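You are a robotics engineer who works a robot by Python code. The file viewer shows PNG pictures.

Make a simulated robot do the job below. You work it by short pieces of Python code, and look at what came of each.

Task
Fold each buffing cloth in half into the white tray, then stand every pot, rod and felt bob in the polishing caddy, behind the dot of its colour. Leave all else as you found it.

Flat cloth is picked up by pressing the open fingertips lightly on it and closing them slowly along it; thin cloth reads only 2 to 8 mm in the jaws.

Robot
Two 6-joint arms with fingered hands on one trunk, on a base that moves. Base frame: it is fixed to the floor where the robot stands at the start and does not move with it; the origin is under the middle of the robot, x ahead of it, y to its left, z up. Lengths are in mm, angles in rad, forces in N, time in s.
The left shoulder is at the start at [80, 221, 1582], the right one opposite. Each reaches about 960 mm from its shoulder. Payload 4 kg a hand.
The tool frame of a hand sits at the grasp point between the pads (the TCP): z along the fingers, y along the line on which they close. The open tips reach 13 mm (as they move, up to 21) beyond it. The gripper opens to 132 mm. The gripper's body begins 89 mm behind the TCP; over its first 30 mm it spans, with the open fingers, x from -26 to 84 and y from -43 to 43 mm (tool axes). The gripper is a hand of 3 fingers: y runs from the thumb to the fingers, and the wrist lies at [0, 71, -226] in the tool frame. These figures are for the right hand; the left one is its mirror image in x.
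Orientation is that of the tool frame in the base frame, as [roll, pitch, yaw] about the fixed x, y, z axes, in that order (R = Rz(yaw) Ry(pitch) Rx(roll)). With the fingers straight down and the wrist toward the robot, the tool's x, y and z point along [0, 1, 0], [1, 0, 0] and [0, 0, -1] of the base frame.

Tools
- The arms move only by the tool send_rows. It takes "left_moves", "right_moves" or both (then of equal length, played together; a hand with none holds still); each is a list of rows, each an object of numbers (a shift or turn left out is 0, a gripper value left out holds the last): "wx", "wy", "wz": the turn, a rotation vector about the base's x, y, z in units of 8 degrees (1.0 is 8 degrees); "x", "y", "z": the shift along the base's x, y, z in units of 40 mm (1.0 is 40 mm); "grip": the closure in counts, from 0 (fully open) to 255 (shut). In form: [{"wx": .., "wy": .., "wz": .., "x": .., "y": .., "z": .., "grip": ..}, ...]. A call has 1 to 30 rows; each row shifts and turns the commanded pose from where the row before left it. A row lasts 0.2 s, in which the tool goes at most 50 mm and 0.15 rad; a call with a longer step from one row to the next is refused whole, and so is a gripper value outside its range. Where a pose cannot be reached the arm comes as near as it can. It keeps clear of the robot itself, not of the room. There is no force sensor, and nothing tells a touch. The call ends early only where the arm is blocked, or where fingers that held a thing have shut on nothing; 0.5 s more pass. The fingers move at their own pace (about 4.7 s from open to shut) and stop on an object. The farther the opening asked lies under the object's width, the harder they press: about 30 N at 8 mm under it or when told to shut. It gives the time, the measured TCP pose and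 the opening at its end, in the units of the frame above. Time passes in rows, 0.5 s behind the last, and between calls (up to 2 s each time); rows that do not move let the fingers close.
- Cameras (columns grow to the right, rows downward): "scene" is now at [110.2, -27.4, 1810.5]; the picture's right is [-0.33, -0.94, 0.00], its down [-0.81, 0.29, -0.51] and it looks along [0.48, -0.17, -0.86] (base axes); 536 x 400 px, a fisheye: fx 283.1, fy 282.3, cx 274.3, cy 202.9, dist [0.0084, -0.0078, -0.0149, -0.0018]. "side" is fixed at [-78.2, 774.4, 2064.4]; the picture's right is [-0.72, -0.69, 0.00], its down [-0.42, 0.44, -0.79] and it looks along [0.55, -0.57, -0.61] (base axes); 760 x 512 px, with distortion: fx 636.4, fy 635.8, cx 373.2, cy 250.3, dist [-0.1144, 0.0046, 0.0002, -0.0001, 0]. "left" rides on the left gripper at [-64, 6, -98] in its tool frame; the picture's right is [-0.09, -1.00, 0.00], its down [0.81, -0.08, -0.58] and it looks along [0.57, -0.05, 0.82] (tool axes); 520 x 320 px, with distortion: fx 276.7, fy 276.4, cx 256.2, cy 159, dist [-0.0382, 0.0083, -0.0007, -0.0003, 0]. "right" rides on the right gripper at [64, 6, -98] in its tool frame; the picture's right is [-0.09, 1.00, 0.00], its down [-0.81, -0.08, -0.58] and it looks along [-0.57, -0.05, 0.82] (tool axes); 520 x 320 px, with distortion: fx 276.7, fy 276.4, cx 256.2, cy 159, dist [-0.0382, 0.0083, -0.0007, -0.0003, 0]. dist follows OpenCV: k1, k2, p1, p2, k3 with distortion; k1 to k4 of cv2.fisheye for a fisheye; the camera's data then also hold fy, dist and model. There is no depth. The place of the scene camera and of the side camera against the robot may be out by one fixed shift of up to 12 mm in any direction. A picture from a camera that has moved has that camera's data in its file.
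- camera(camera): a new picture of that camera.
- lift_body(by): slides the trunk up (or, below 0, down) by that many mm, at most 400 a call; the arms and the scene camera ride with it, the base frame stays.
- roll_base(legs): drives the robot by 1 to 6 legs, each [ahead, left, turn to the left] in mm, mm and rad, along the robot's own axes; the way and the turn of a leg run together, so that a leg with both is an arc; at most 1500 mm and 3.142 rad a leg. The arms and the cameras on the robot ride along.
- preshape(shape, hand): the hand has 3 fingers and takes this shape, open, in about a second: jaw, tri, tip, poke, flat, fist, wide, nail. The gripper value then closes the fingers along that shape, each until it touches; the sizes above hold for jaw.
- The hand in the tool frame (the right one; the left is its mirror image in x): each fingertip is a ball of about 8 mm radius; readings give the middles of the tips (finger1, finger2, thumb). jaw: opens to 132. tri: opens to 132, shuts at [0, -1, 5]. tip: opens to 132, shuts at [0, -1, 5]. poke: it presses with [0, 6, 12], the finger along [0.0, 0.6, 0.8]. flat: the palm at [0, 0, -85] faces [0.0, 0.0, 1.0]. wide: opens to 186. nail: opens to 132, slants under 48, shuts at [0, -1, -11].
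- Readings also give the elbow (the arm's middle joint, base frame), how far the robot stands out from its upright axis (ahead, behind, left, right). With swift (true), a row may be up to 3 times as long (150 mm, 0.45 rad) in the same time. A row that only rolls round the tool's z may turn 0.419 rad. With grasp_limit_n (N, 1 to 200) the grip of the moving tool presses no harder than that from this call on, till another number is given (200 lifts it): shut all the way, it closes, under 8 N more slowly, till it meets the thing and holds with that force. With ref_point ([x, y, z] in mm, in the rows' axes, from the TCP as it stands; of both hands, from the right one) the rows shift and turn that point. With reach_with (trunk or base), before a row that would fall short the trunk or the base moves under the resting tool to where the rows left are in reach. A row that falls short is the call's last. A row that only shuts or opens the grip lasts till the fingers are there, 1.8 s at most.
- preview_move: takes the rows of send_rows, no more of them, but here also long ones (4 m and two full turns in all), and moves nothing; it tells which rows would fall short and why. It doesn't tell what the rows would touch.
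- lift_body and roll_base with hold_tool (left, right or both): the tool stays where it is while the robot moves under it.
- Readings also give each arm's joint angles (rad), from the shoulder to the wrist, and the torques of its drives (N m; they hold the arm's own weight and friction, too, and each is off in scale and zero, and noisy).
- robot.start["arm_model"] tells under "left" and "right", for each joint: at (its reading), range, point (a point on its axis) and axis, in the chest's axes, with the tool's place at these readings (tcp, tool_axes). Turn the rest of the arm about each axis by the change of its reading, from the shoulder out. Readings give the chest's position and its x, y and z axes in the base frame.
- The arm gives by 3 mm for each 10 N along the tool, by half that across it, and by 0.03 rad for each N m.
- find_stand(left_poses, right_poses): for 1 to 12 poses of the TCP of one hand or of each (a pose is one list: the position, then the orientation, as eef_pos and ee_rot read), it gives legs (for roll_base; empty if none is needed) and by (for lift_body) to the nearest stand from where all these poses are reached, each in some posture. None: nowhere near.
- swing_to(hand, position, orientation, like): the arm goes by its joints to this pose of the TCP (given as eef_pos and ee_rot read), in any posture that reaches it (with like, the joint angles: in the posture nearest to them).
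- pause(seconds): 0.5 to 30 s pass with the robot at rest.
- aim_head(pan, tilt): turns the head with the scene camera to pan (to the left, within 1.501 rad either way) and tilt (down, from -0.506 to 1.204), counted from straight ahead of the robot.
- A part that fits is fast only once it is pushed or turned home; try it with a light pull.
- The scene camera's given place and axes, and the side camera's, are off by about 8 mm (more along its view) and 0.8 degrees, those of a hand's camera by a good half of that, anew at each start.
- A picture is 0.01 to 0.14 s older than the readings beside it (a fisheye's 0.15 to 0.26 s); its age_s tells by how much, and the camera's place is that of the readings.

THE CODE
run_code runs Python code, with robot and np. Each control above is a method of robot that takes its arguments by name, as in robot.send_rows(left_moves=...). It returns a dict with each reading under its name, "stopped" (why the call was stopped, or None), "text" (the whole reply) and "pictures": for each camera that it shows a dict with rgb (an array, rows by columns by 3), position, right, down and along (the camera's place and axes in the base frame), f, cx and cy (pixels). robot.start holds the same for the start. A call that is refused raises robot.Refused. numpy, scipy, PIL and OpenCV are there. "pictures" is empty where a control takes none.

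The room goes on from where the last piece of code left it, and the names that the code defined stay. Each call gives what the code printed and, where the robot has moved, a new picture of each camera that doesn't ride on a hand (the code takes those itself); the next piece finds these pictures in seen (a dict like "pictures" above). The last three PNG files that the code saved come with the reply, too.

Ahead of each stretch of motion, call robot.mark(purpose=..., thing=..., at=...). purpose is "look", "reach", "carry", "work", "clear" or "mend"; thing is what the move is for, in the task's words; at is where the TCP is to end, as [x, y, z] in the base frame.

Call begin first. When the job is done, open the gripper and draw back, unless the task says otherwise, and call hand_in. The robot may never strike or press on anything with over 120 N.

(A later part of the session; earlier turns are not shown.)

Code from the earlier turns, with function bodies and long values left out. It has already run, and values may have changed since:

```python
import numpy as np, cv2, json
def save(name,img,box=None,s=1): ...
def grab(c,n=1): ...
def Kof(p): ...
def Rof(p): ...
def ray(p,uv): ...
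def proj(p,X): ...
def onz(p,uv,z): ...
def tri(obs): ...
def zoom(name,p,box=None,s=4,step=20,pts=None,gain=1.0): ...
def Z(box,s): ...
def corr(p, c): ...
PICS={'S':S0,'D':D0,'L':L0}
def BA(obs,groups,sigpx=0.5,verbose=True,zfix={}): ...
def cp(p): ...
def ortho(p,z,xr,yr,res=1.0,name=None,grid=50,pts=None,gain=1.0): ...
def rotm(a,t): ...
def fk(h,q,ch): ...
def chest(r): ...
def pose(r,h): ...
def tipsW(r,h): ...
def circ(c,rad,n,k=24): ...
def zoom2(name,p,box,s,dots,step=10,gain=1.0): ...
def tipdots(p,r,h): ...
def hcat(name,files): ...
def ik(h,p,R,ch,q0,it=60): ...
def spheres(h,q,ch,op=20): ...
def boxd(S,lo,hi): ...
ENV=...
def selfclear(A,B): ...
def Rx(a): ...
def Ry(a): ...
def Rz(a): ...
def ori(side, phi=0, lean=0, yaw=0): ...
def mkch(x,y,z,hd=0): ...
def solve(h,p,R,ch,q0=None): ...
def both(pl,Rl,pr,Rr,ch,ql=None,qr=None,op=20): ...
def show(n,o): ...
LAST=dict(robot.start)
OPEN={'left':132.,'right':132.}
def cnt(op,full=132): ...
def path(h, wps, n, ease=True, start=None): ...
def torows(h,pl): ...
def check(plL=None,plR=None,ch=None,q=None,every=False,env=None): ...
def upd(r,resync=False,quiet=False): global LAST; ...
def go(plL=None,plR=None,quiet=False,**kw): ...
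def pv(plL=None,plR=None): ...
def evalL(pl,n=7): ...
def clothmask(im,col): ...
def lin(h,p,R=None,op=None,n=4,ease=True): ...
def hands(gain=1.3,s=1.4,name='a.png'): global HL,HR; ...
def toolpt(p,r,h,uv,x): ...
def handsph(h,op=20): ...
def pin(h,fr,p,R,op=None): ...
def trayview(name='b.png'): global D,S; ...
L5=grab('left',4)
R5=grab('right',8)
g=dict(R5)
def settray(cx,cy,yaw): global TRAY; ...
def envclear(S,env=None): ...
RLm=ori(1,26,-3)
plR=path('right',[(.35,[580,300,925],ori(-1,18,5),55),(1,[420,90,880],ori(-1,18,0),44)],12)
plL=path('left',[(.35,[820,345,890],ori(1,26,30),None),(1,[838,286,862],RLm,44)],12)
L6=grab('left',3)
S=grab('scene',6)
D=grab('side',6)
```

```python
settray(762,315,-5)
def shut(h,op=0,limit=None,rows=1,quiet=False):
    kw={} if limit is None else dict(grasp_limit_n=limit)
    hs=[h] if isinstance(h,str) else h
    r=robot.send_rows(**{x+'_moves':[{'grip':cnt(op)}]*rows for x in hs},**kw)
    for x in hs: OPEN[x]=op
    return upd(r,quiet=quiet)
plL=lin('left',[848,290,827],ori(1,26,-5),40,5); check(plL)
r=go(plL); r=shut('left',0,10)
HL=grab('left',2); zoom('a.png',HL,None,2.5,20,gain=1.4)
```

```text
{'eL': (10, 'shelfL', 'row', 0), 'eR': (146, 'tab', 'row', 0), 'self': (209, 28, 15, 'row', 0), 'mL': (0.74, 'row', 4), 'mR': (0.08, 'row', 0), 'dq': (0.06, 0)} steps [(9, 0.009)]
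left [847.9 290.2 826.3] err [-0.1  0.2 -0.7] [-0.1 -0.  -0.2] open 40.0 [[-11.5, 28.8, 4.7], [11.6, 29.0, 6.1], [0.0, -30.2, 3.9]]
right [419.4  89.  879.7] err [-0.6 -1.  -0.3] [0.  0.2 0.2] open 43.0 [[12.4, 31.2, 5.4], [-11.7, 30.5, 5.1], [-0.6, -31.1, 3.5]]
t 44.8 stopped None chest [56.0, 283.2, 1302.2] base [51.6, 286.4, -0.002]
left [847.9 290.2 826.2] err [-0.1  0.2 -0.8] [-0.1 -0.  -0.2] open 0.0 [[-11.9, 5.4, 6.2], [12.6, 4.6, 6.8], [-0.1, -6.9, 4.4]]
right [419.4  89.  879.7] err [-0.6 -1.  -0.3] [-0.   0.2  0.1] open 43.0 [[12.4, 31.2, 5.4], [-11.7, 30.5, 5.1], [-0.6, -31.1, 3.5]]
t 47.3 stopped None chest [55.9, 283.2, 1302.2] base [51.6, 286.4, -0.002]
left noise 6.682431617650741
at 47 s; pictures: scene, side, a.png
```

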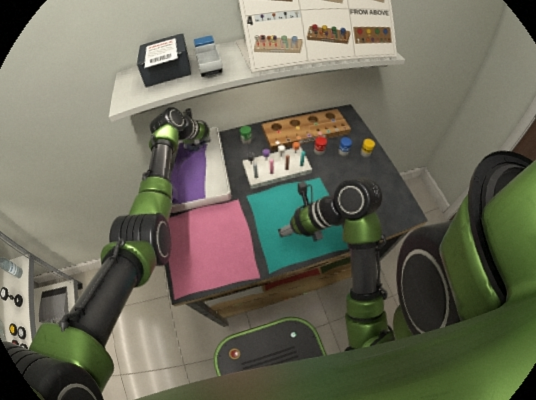

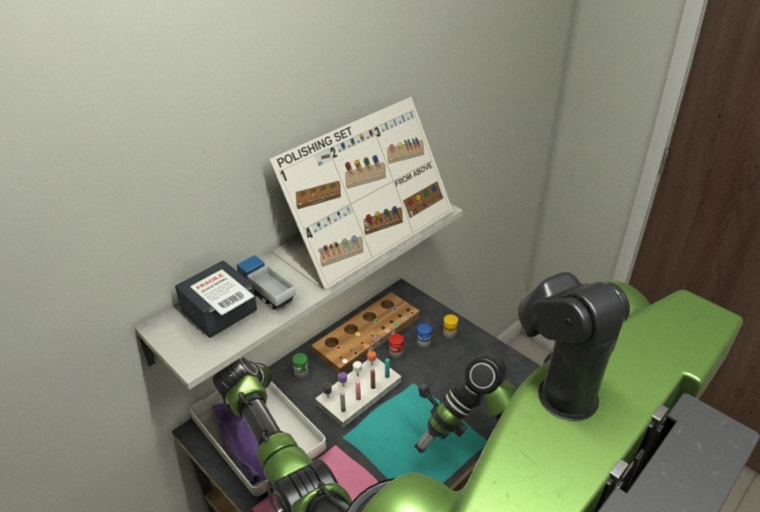

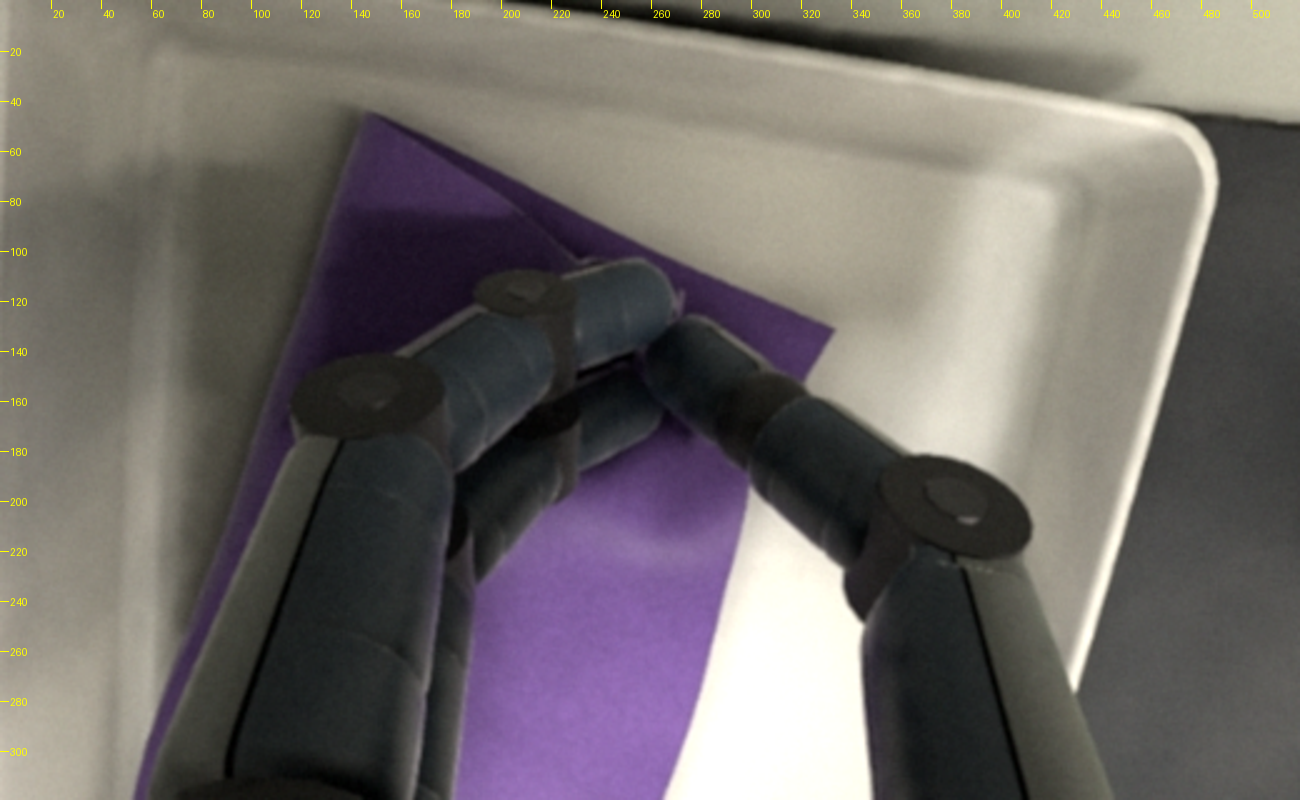

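```python
plL=path('left',[(.6,[868,266,825],ori(1,36,0),None),(.72,[868,265,836],ori(1,36,3),None),(1,[835,280,865],ori(1,34,8),30)],12); check(plL)
```

```text
{'eL': (8, 'trayF', 'row', 6), 'eR': (146, 'tab', 'row', 0), 'self': (205, 28, 15, 'row', 5), 'mL': (0.7, 'row', 2), 'mR': (0.08, 'row', 0), 'dq': (0.09, 10)} steps [(14, 0.044)]
at 47 s; pictures: none, as the robot has not moved
```

```python
r=go(plL); L7=grab('left',3); zoom('a.png',L7,None,2.5,20,gain=1.4)
```

```text
left [835.4 280.5 864.1] err [ 0.4  0.5 -0.9] [ 0.  -0.   0.3] open 29.0 [[-11.2, 22.5, 5.1], [12.2, 22.8, 5.6], [0.3, -23.6, 3.6]]
right [419.5  89.  879.7] err [-0.5 -1.  -0.3] [-0.   0.2  0.2] open 43.0 [[12.4, 31.2, 5.4], [-11.7, 30.5, 5.1], [-0.6, -31.1, 3.5]]
t 50.5 stopped None chest [55.9, 283.2, 1302.2] base [51.6, 286.4, -0.002]
left noise 2.3550097770655536
at 50 s; pictures: scene, side, a.png
```

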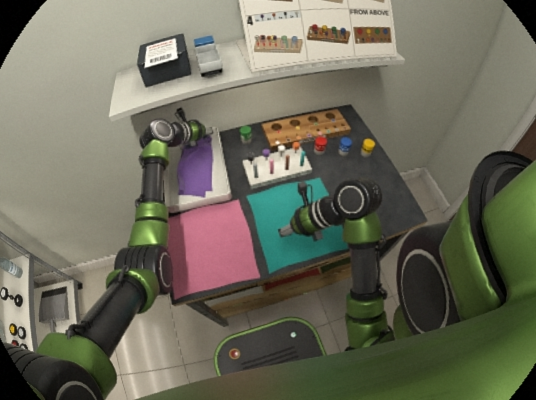

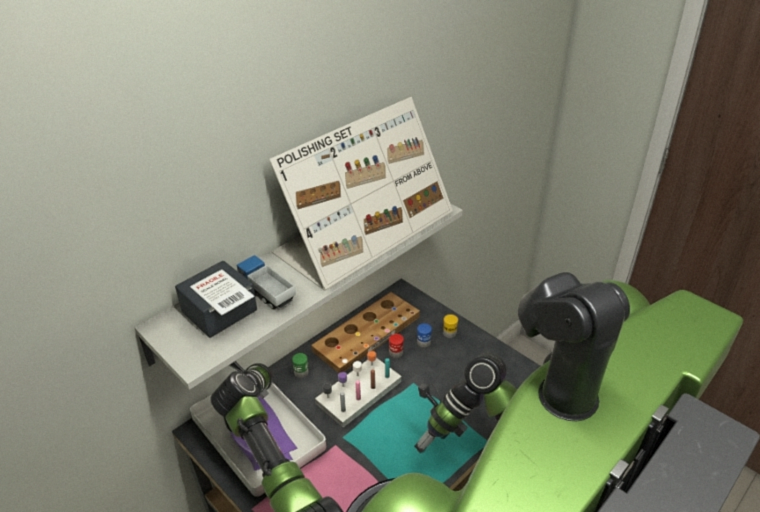

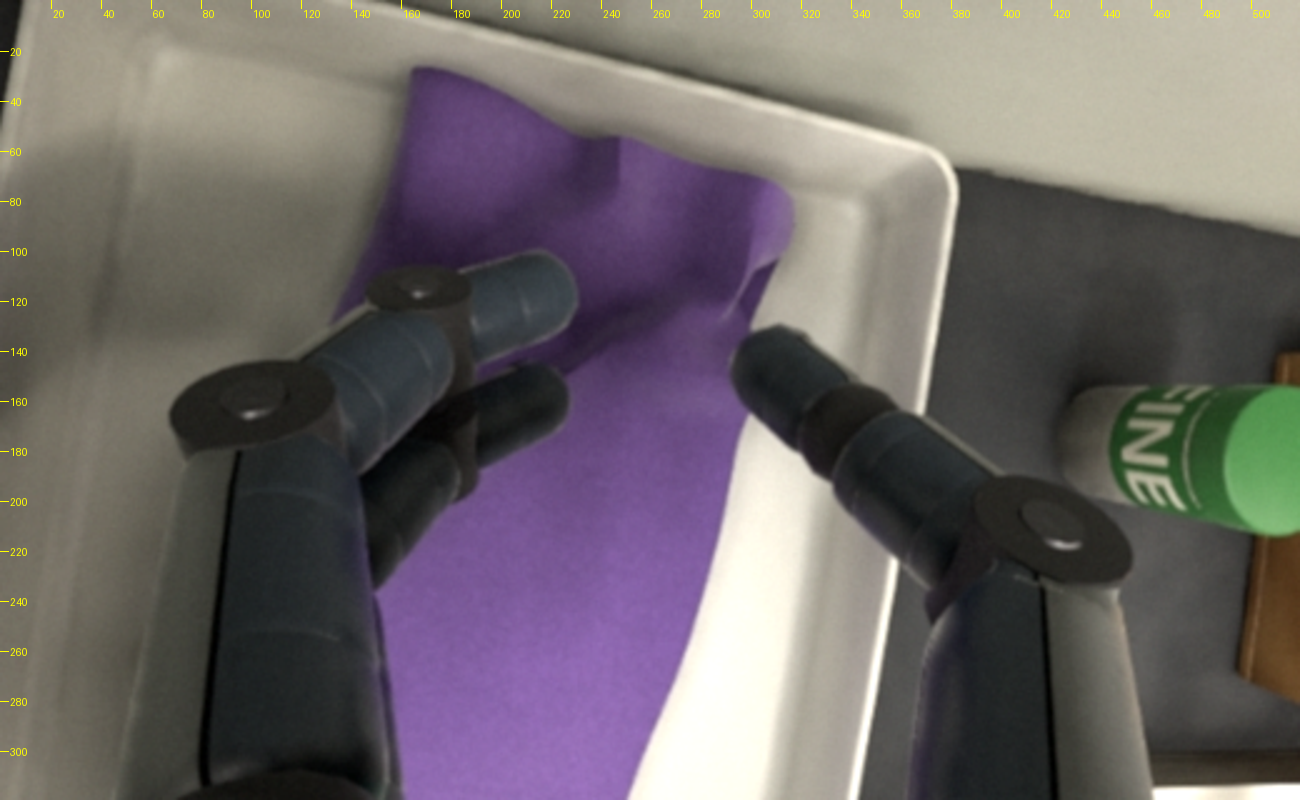

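```python
def safe(plL=None,plR=None,env=8,self_=10,marg=0.03,**kw):
    import io,contextlib
    buf=io.StringIO()
    with contextlib.redirect_stdout(buf): check(plL,plR,**kw)
    t=buf.getvalue(); print(t.strip()); w=eval(t[:t.index(' steps')])
    ok=(not plL or (w['eL'][0]>=env and w['mL'][0]>=marg)) and (not plR or (w['eR'][0]>=env and w['mR'][0]>=marg)) and w['self'][0]>=self_
    if ok:
        a={}
        if plL: a['left_moves']=torows('left',plL)
        if plR: a['right_moves']=torows('right',plR)
        t=robot.preview_move(**a)['text']
        if 'fall short' in t: print(t); ok=False
    if not ok: print('NOT RUN')
    return ok
for bz in(1340,1370,1390):
    ch=mkch(51.6,285,bz)
    show('teal',both([548,64,812],ori(1,yaw=-3),[385,76,812],ori(-1,yaw=-3),ch,LAST['left_joint angles'],LAST['right_joint angles'],56))
    show('lift',both([548,64,900],ori(1,8,yaw=-3),[385,76,900],ori(-1,8,yaw=-3),ch,LAST['left_joint angles'],LAST['right_joint angles'],56))
plL=path('left',[(.3,[720,300,880],ori(1,30,18),40),(.65,[580,230,885],ori(1,14,8),50),(1,[552,66,850],ori(1,2,0,-3),56)],15)
plR=path('right',[(1,[392,76,845],ori(-1,14,0,-3),56)],15)
safe(plL,plR)
```

```text
teal L [-0.72  0.51  1.18  0.56 -1.26  2.19] ok 0.74 (16, 'rack') | R [ 0.23 -0.32  2.19  0.74 -1.92  1.63] ok 0.09 (84, 'tab') | self (31, 15, 18)
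lift L [-0.76  0.48  1.49  0.44 -1.4   2.28] ok 0.6 (50, 'rack') | R [ 0.26 -0.32  2.46  0.8  -2.01  1.72] ok -0.01 (171, 'tab') | self (30, 16, 18)
teal L [-0.73  0.52  1.09  0.57 -1.19  2.14] ok 0.82 (16, 'rack') | R [ 0.23 -0.33  2.11  0.72 -1.85  1.57] ok 0.16 (84, 'tab') | self (31, 15, 18)
lift L [-0.76  0.46  1.43  0.45 -1.33  2.25] ok 0.67 (50, 'rack') | R [ 0.26 -0.36  2.39  0.77 -1.94  1.64] ok 0.07 (171, 'tab') | self (30, 16, 18)
teal L [-0.73  0.52  1.02  0.59 -1.14  2.1 ] ok 0.87 (16, 'rack') | R [ 0.23 -0.33  2.05  0.71 -1.8   1.53] ok 0.2 (84, 'tab') | self (31, 15, 18)
lift L [-0.76  0.45  1.39  0.45 -1.29  2.23] ok 0.72 (50, 'rack') | R [ 0.26 -0.38  2.34  0.76 -1.89  1.59] ok 0.12 (171, 'tab') | self (30, 16, 18)
{'eL': (25, 'trayN', 'row', 6), 'eR': (114, 'tab', 'row', 14), 'self': (51, 15, 18, 'row', 13), 'mL': (0.48, 'row', 9), 'mR': (0.08, 'row', 0), 'dq': (0.11, 13)} steps [(42, 0.078), (4, 0.007)]
at 50 s; pictures: scene, side
```

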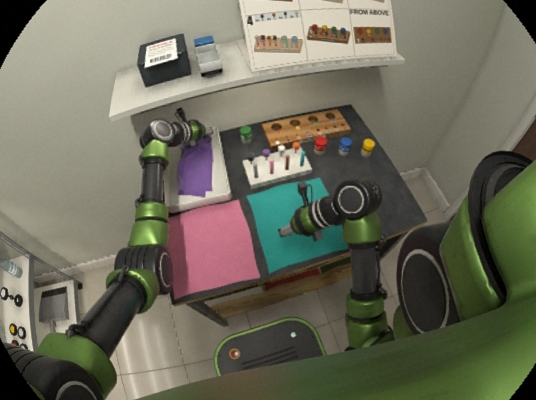

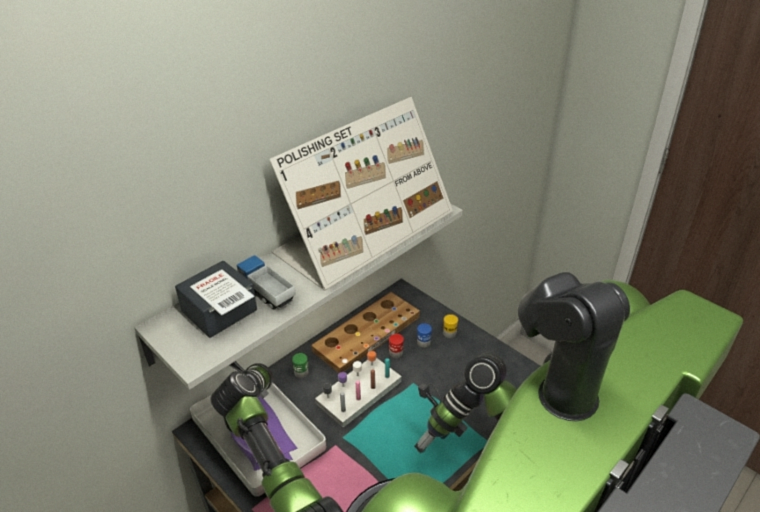

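```python
robot.mark(purpose='reach',thing='teal buffing cloth',at=[548,64,813])
r=go(plL,plR,quiet=True); r=upd(robot.lift_body(by=26),resync=True)
L8=grab('left',3);R8=grab('right',3);PICS['L8']=L8;PICS['R8']=R8
ortho(L8,797,(320,640),(-90,240),0.55,'h1.png',gain=1.3);ortho(R8,797,(320,640),(-90,240),0.55,'h2.png');hcat('a.png',['h1.png','h2.png'])
S=grab('scene',6);D=grab('side',6)
ortho(D,808,(590,940),(170,480),0.5,'h1.png',gain=1.3);ortho(S,808,(590,940),(170,480),0.5,'h2.png');hcat('c.png',['h1.png','h2.png'])
```

```text
left [551.   66.  875.2] err [0. 0. 0.] [0. 0. 0.] open 55.0 [[-12.3, 36.1, 5.0], [11.9, 35.1, 5.3], [-0.4, -37.7, 3.9]]
right [392.1  75.7 870.2] err [0. 0. 0.] [0. 0. 0.] open 54.5 [[12.1, 34.8, 5.2], [-12.1, 35.5, 4.7], [0.3, -36.5, 4.0]]
t 56.2 stopped None chest [55.1, 282.4, 1328.6] base [51.6, 286.4, -0.002]
left noise 2.4986328943942935
right noise 4.448662339042433
scene noise 1.6586725097603345
side noise 2.343532174294246
at 56 s; pictures: scene, side, a.png, c.png
```

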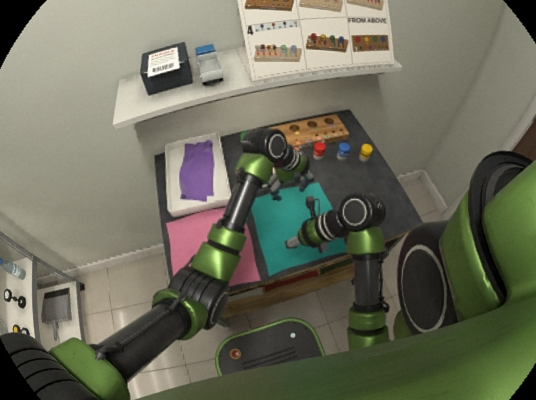

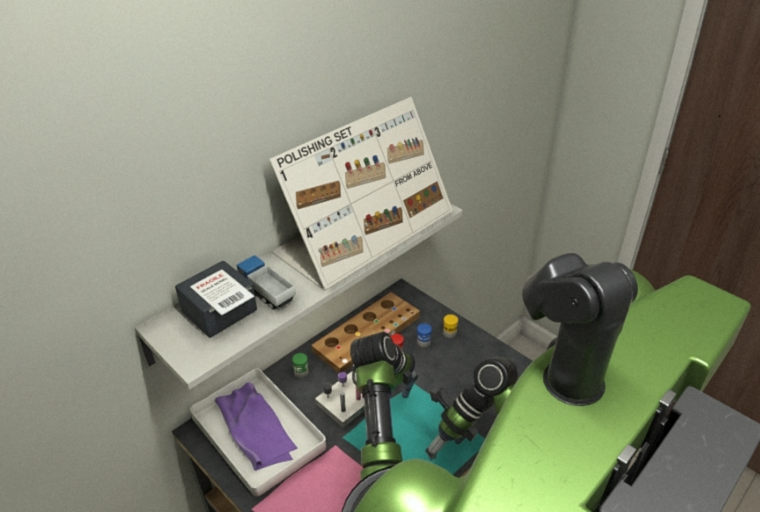

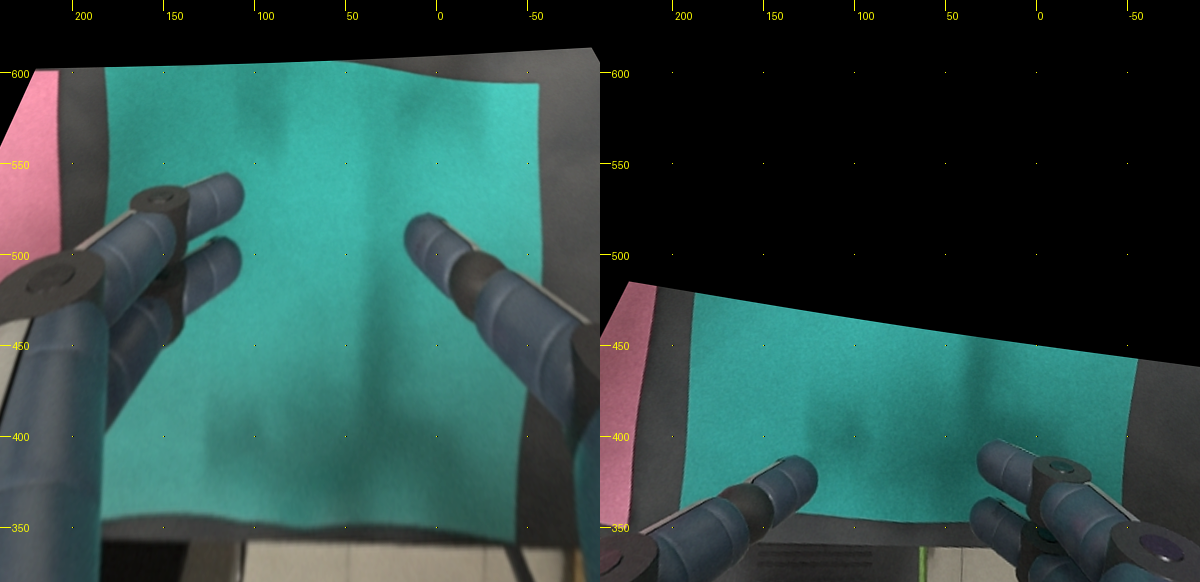

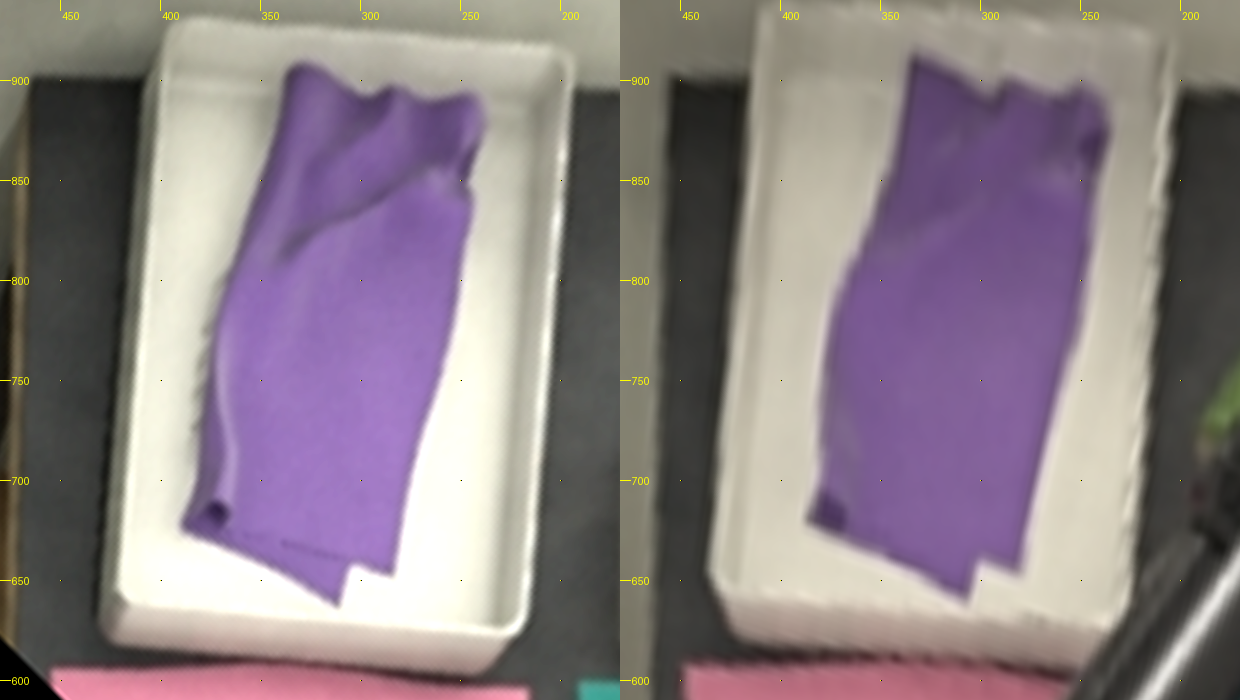

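```python
RL=ori(1,yaw=-3);RR=ori(-1,yaw=-3)
plL=path('left',[(.7,[551,63,821],RL,None),(1,[551,63,812],RL,None)],7)
plR=path('right',[(.7,[386,73.5,821],ori(-1,3,yaw=-3),None),(1,[386,73.5,812],RR,None)],7)
if safe(plL,plR):
    tq=(LAST['left_joint torques'],LAST['right_joint torques'])
    r=go(plL,plR); print(r['left_joint torques'],r['right_joint torques'])
    robot.mark(purpose='work',thing='teal buffing cloth',at=[551,63,814])
    r=shut(['left','right'],24,12); print(r['left_joint torques'],r['right_joint torques']); hands()
```

```text
{'eL': (16, 'rack', 'row', 6), 'eR': (84, 'tab', 'row', 6), 'self': (33, 15, 18, 'row', 6), 'mL': (0.6, 'row', 0), 'mR': (0.06, 'row', 6), 'dq': (0.05, 0)} steps [(14, 0.009), (12, 0.048)]
left [551.4  62.9 814.7] err [ 0.4 -0.1  2.7] [-0.1 -0.2 -0. ] open 55.0 [[-12.3, 36.1, 5.0], [11.9, 35.1, 5.3], [-0.4, -37.7, 3.9]]
right [386.1  73.  815. ] err [ 0.1 -0.5  3. ] [-0.2 -0.2  0.3] open 55.0 [[12.1, 34.8, 5.2], [-12.1, 35.5, 4.7], [0.3, -36.5, 4.0]]
t 58.3 stopped None chest [54.0, 283.0, 1328.8] base [51.6, 286.4, -0.002]
[0.38, 18.94, -1.03, 4.76, -0.05, 0.38, -0.12] [-0.26, 0.23, 1.39, 2.77, 0.04, -0.07, 0.18]
left [551.3  63.1 812.7] err [0.3 0.1 0.7] [-0.1  0.2 -0. ] open 21.0 [[-12.0, 15.2, 3.1], [12.4, 17.0, 3.2], [-0.4, -9.0, -0.2]]
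right [386.7  72.7 813.1] err [ 0.7 -0.8  1.1] [-0.3  0.   0.3] open 21.2 [[12.3, 10.6, 1.8], [-12.1, 15.8, 3.4], [0.3, -9.6, -0.4]]
t 59.8 stopped None chest [54.9, 282.5, 1328.5] base [51.7, 286.4, -0.002]
[-0.32, 21.15, -1.0, 7.62, 0.58, 0.44, -0.12] [-1.2, 0.51, 1.38, 4.57, 0.39, 0.15, 0.18]
at 60 s; pictures: scene, side, a.png
```

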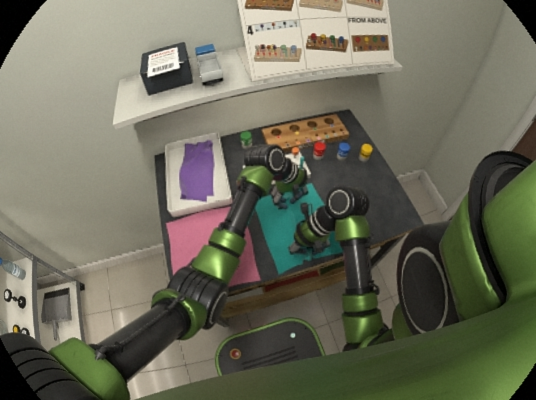

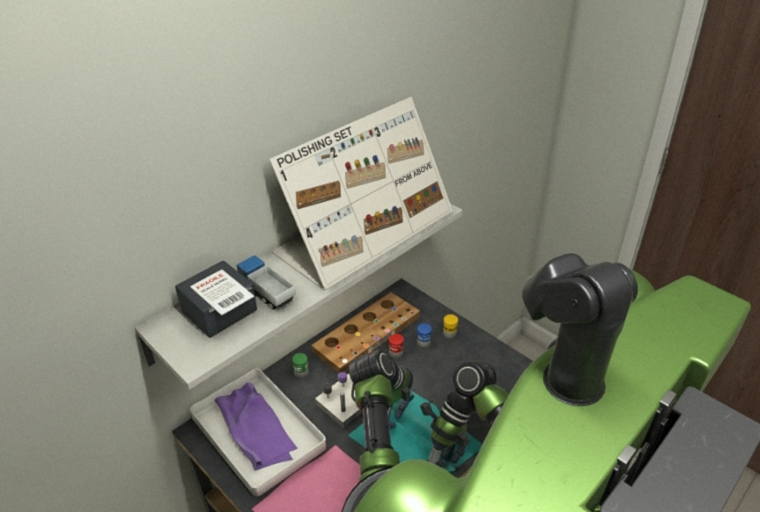

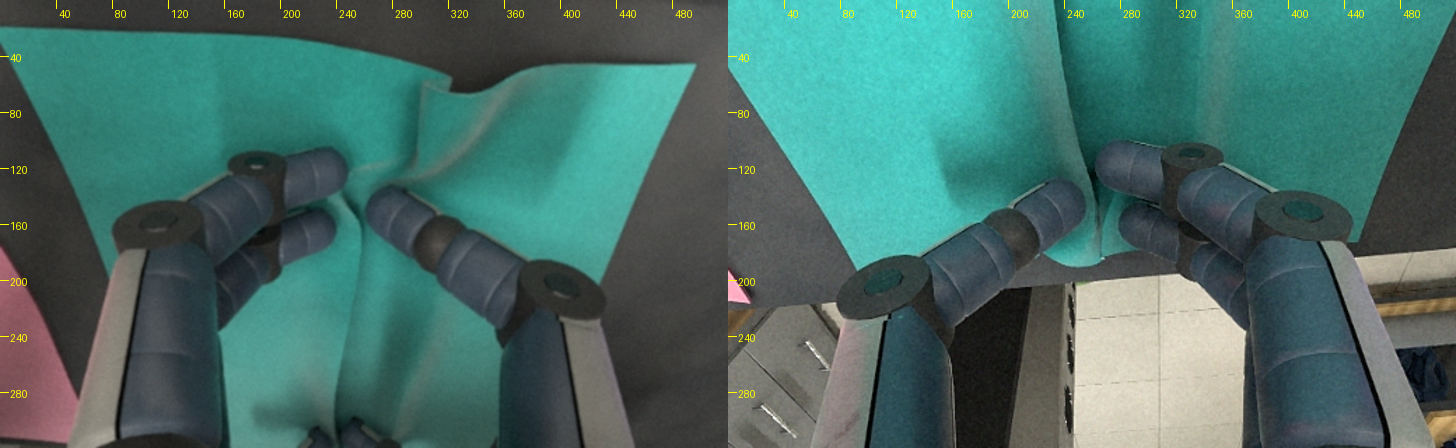

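```python
r=shut(['left','right'],0,14); hands()
```

```text
left [551.1  62.7 814.8] err [ 0.1 -0.3  2.8] [-0.3  0.1 -0. ] open 1.2 [[-11.6, 13.0, 4.5], [12.2, 12.0, 5.6], [0.1, -1.5, 2.9]]
right [386.5  73.1 813.6] err [ 0.5 -0.4  1.6] [-0.3 -0.1  0.3] open 8.0 [[12.0, 5.4, 2.9], [-11.7, 9.9, 2.5], [0.0, -6.4, 1.0]]
t 62.8 stopped None chest [54.3, 282.7, 1328.7] base [51.6, 286.4, -0.002]
at 63 s; pictures: scene, side, a.png
```

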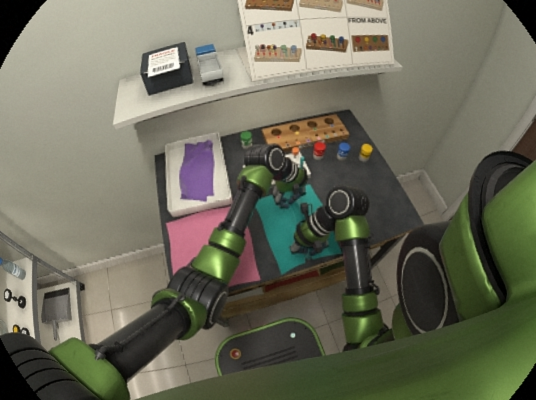

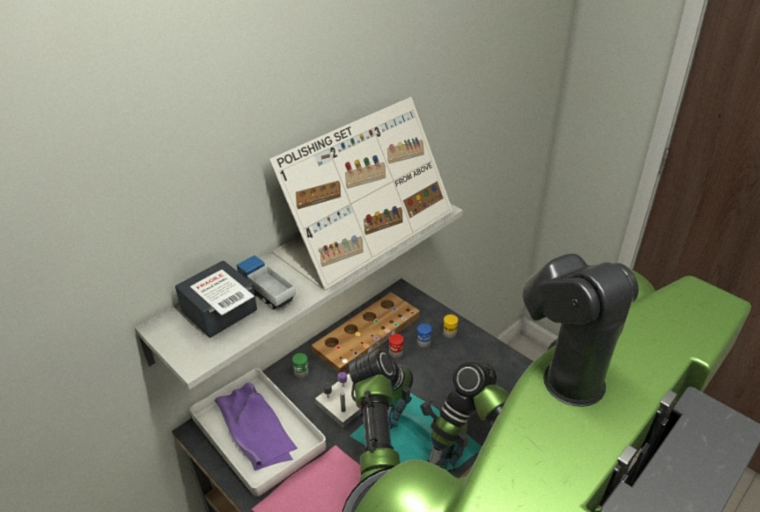

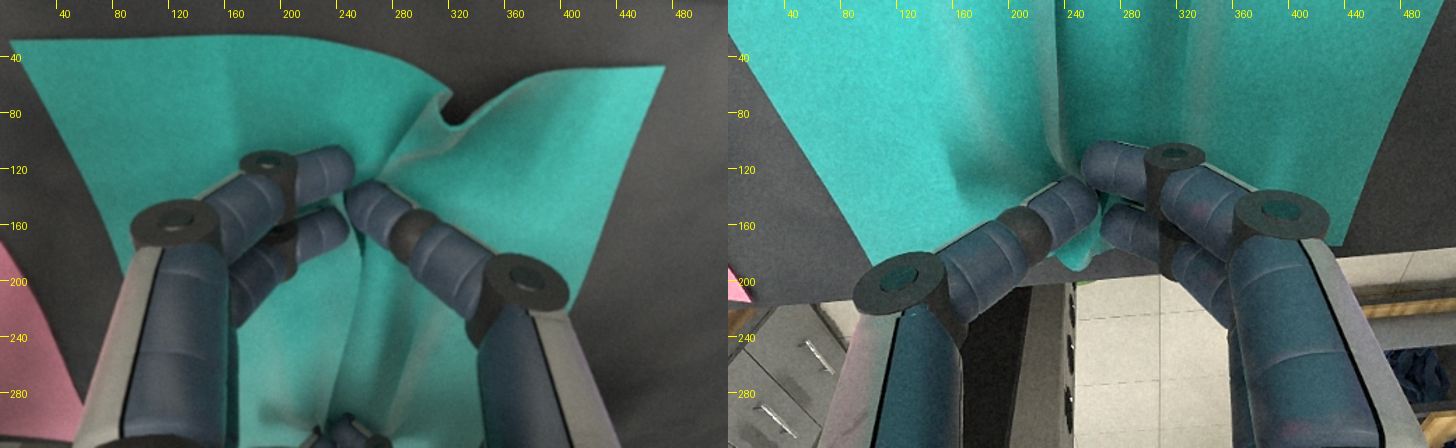

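```python
plL=lin('left',[551,63,836],None,None,4);plR=lin('right',[386,73.5,836],ori(-1,4,yaw=-3),None,4)
if safe(plL,plR,marg=0.02): r=go(plL,plR); hands()
```

```text
{'eL': (21, 'rack', 'row', 0), 'eR': (89, 'tab', 'row', 0), 'self': (34, 15, 18, 'row', 0), 'mL': (0.66, 'row', 3), 'mR': (0.06, 'row', 0), 'dq': (0.03, 1)} steps [(7, 0.0), (7, 0.021)]
left [551.1  63.1 835.8] err [ 0.1  0.1 -0.2] [-0.2  0.1 -0. ] open 0.0 [[-12.3, 8.0, 2.2], [12.1, 10.9, 4.0], [0.4, 1.1, 1.3]]
right [385.9  72.8 836.4] err [-0.1 -0.7  0.4] [-0.1 -0.   0.3] open 4.5 [[12.1, 5.9, 4.3], [-12.5, 8.5, 4.7], [-0.5, -5.0, 2.6]]
t 64.1 stopped None chest [55.2, 282.4, 1328.6] base [51.6, 286.4, -0.002]
at 64 s; pictures: scene, side, a.png
```

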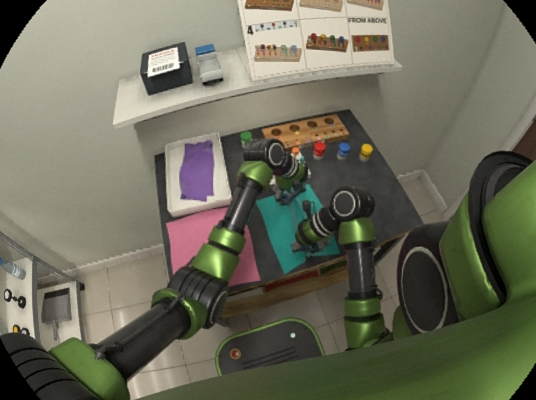

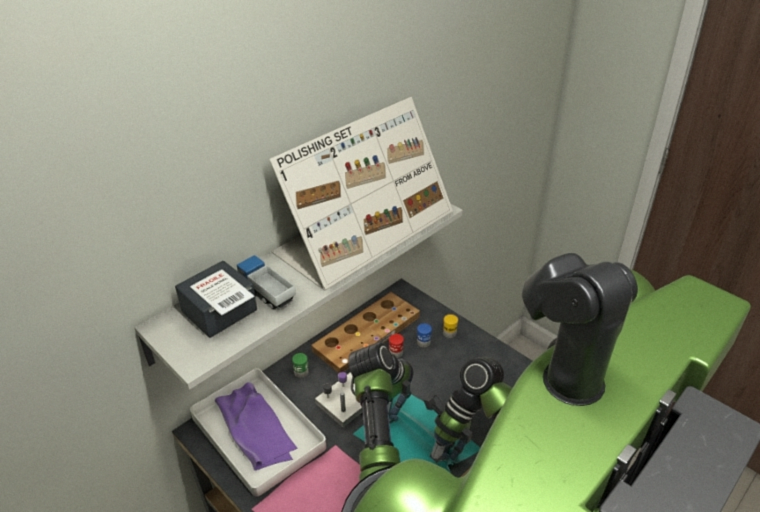

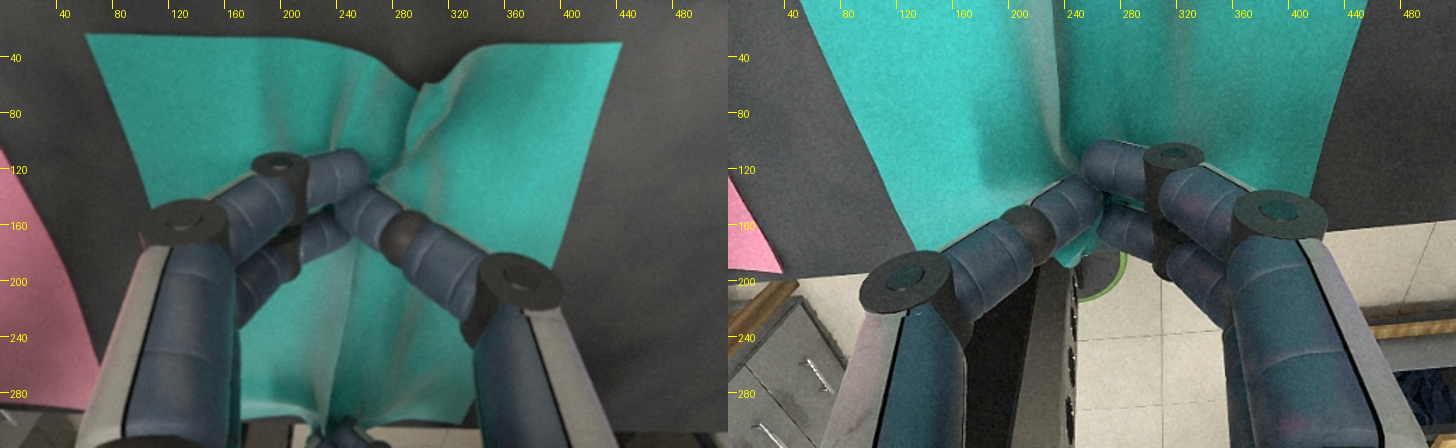

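```python
HL=grab('left',3); print(onz(cp(HL),[(62,24),(444,31),(300,63),(255,190),(243,240)],799).round())
ortho(HL,800,(330,640),(-70,200),0.4,'a.png',gain=1.4)
```

```text
left noise 2.316485378584957
[[594. 156. 799.]
 [598. -23. 799.]
 [580.  44. 799.]
 [496.  63. 799.]
 [444.  70. 799.]]
at 64 s; pictures: a.png
```

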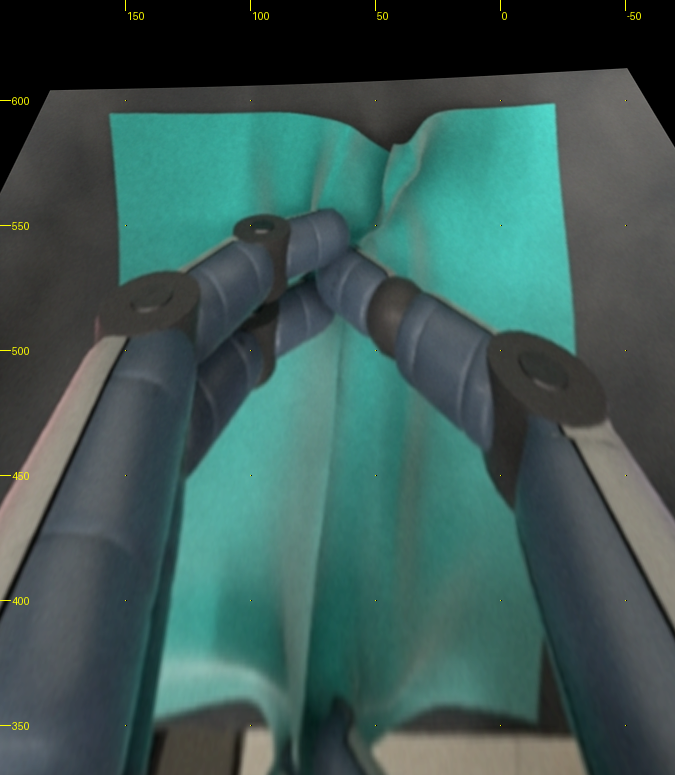

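```python
HL=grab('left',6);S=grab('scene',8);D=grab('side',8)
zoom('a.png',HL,(180,40,360,230),5.5,20,gain=1.7)
zoom('h1.png',S,(260,170,320,235),11,10,gain=1.7);zoom('h2.png',D,(375,375,440,440),11,10,gain=1.9);hcat('b.png',['h1.png','h2.png'])
```

```text
left noise 4.128245710444838
scene noise 1.6586851013565473
side noise 2.3389568314166436
at 64 s; pictures: a.png, b.png
```

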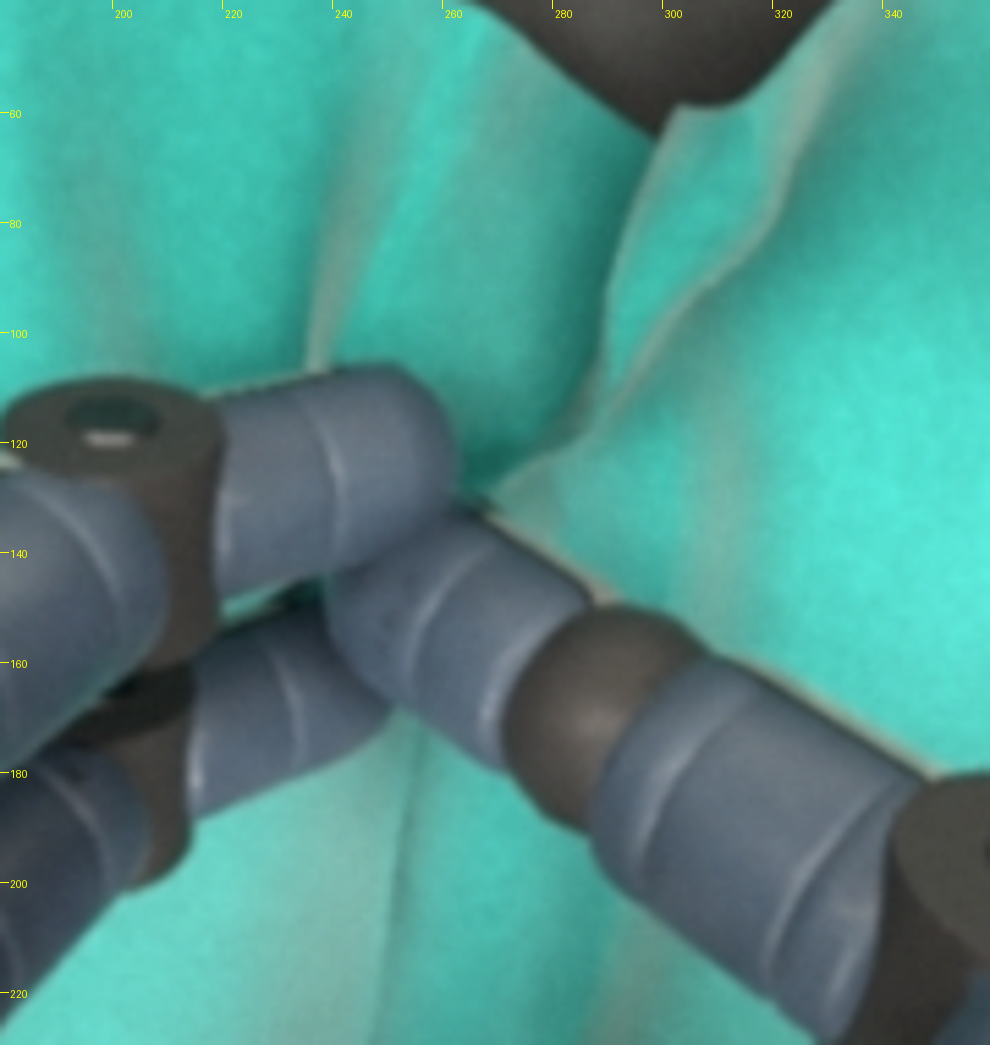

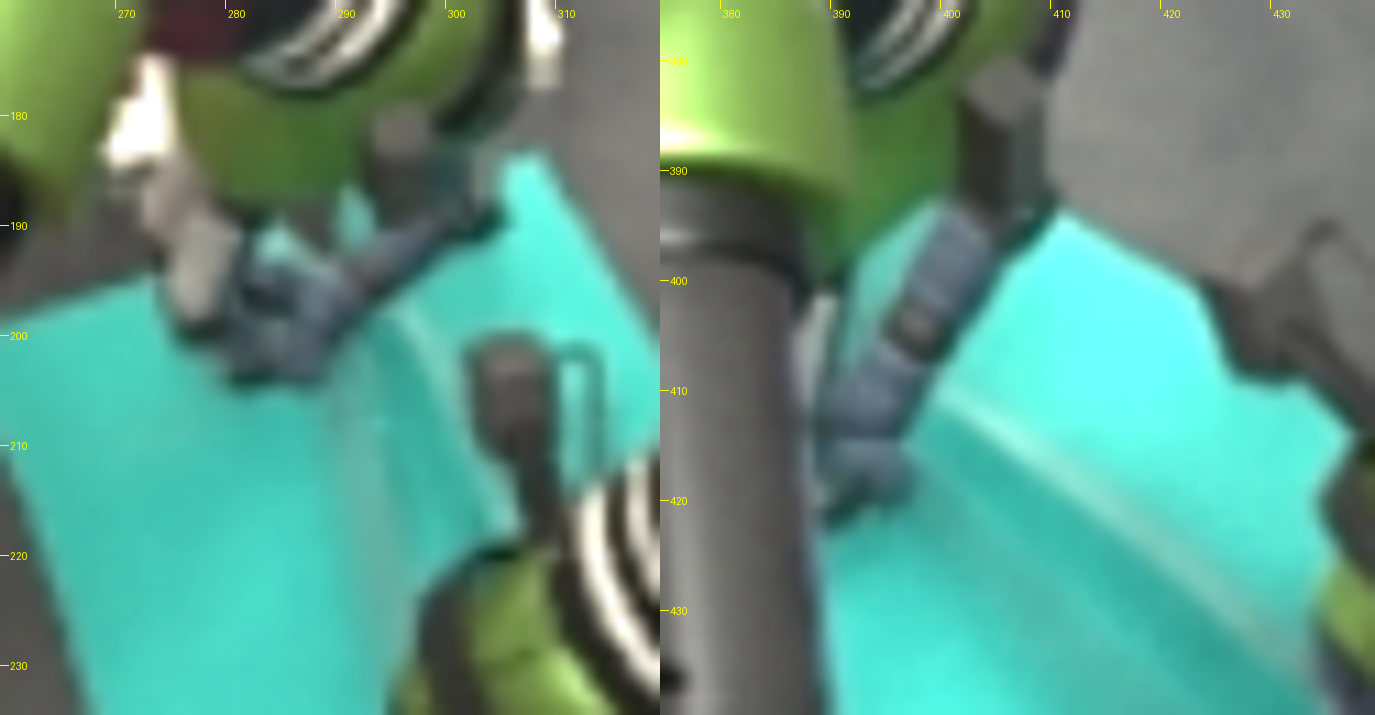

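```python
robot.mark(purpose='mend',thing='teal buffing cloth',at=[547,63,813])
r=shut('left',48,quiet=True)
HL=grab('left',2); zoom('h1.png',HL,None,1.4,40,gain=1.4)
plL=lin('left',[546,63,811.5],None,None,4)
if safe(plL,marg=0.02):
    r=go(plL); HL=grab('left',2); zoom('h2.png',HL,None,1.4,40,gain=1.4); hcat('b.png',['h1.png','h2.png'])
```

```text
left noise 2.45695658147946
{'eL': (16, 'rack', 'row', 3), 'eR': (108, 'tab', 'row', 0), 'self': (35, 16, 18, 'row', 3), 'mL': (0.67, 'row', 0), 'mR': (0.06, 'row', 0), 'dq': (0.03, 0)} steps [(7, 0.0)]
left [547.2  62.9 814.9] err [ 1.2 -0.1  3.4] [-0.3  0.  -0. ] open 47.5 [[-12.2, 31.9, 4.8], [11.8, 32.0, 4.9], [0.1, -33.5, 4.0]]
right [385.5  73.1 836.5] err [-0.5 -0.4  0.5] [-0.1 -0.1  0.3] open 4.5 [[12.1, 5.9, 4.3], [-12.5, 8.5, 4.7], [-0.5, -5.0, 2.6]]
t 66.6 stopped None chest [54.5, 283.0, 1328.8] base [51.6, 286.4, -0.002]
left noise 2.03843341696747
at 67 s; pictures: scene, side, b.png
```

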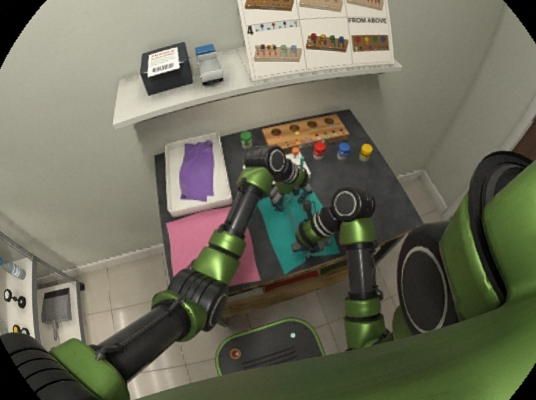

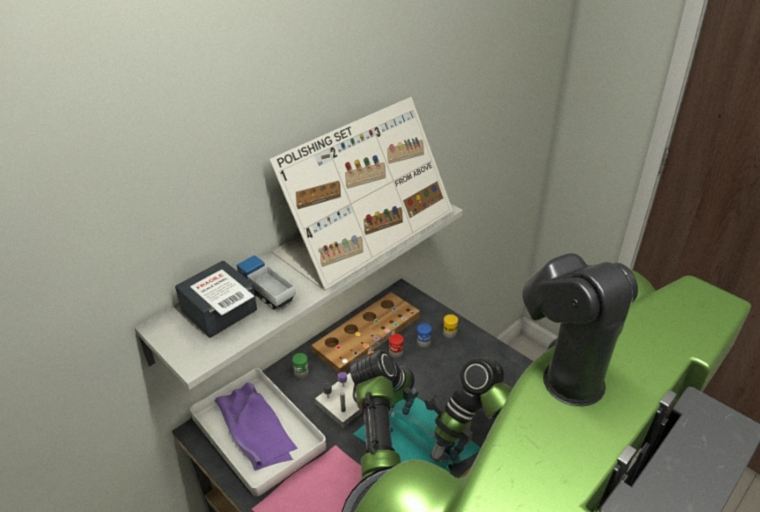

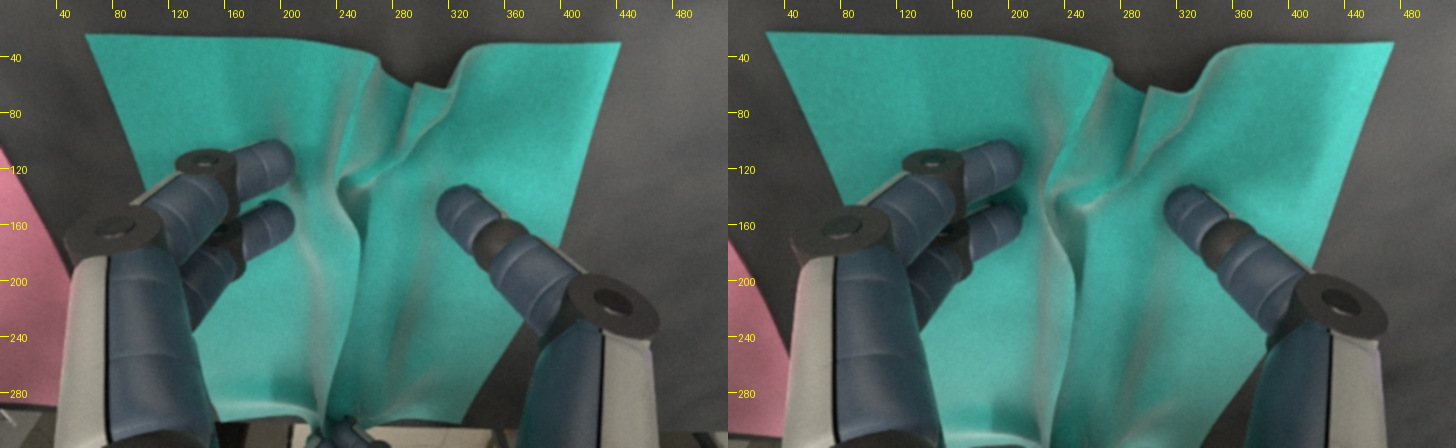

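```python
r=shut('left',0,14); hands()
```

```text
left [546.8  63.6 812.9] err [0.8 0.6 1.4] [-0.1  0.1 -0. ] open 16.5 [[-11.5, 17.0, 3.2], [12.0, 20.0, 3.3], [0.9, -0.1, -1.2]]
right [385.7  73.1 836.5] err [-0.3 -0.4  0.5] [-0.1 -0.1  0.3] open 4.5 [[12.1, 5.9, 4.3], [-12.5, 8.5, 4.7], [-0.5, -5.0, 2.6]]
t 68.9 stopped None chest [54.7, 282.9, 1328.6] base [51.6, 286.5, -0.002]
at 69 s; pictures: scene, side, a.png
```

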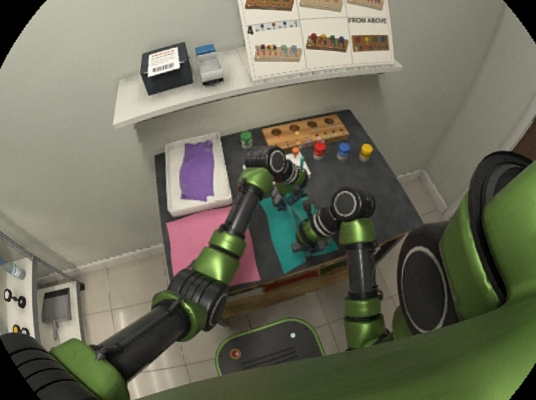

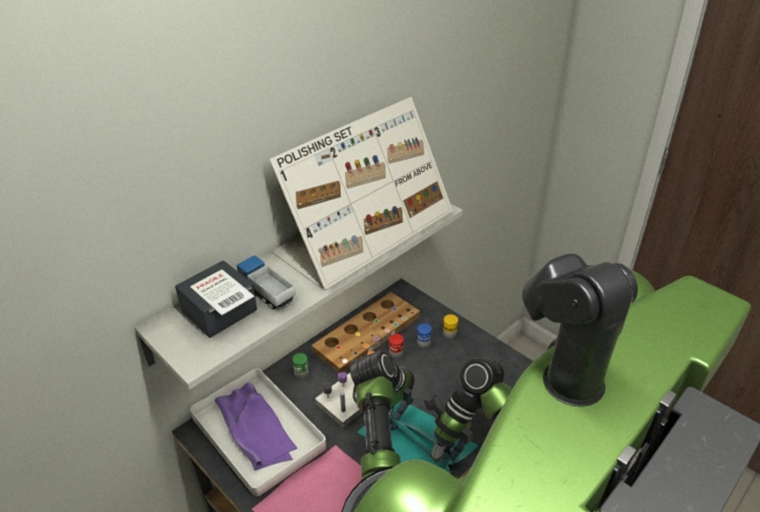

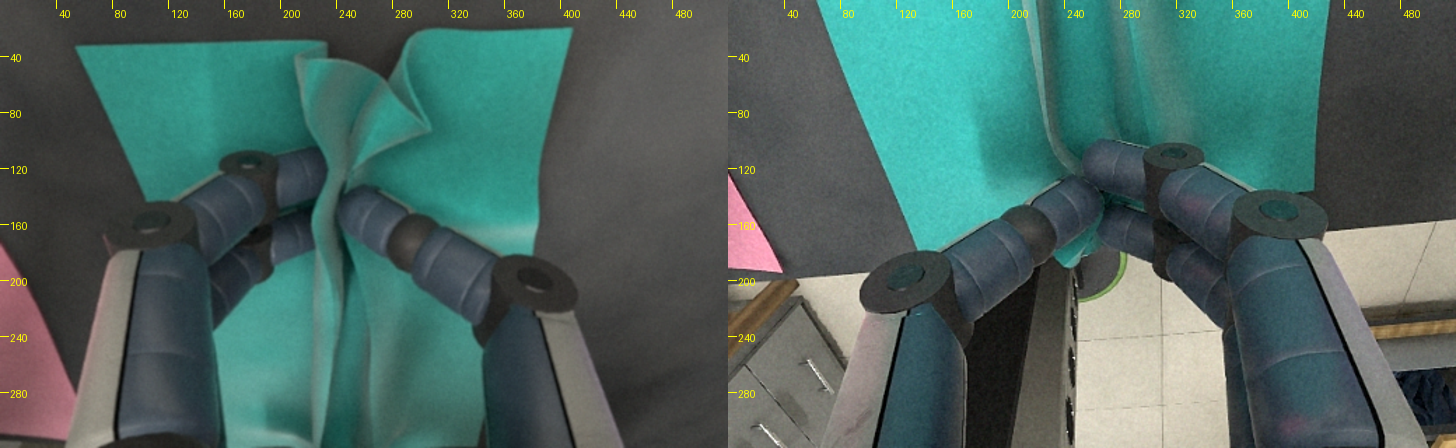

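```python
PO={'left':np.array([0,9,0.]),'right':np.array([0,1,3.])}
robot.mark(purpose='work',thing='teal buffing cloth',at=[555,110,920])
plL=path('left',[pin('left',.5,[548,72,870],ori(1,4,2,-2)),pin('left',1,[556,120,918],ori(1,10,12))],11)
plR=path('right',[pin('right',.5,[388,74,893],ori(-1,13,0,-2)),pin('right',1,[397,122,940],ori(-1,16,4))],11)
if safe(plL,plR): r=go(plL,plR); hands()
```

```text
{'eL': (24, 'rack', 'row', 0), 'eR': (115, 'tab', 'row', 0), 'self': (36, 16, 18, 'row', 0), 'mL': (0.63, 'row', 10), 'mR': (-0.05, 'row', 10), 'dq': (0.07, 7)} steps [(15, 0.046), (14, 0.035)]
NOT RUN
at 69 s; pictures: none, as the robot has not moved
```

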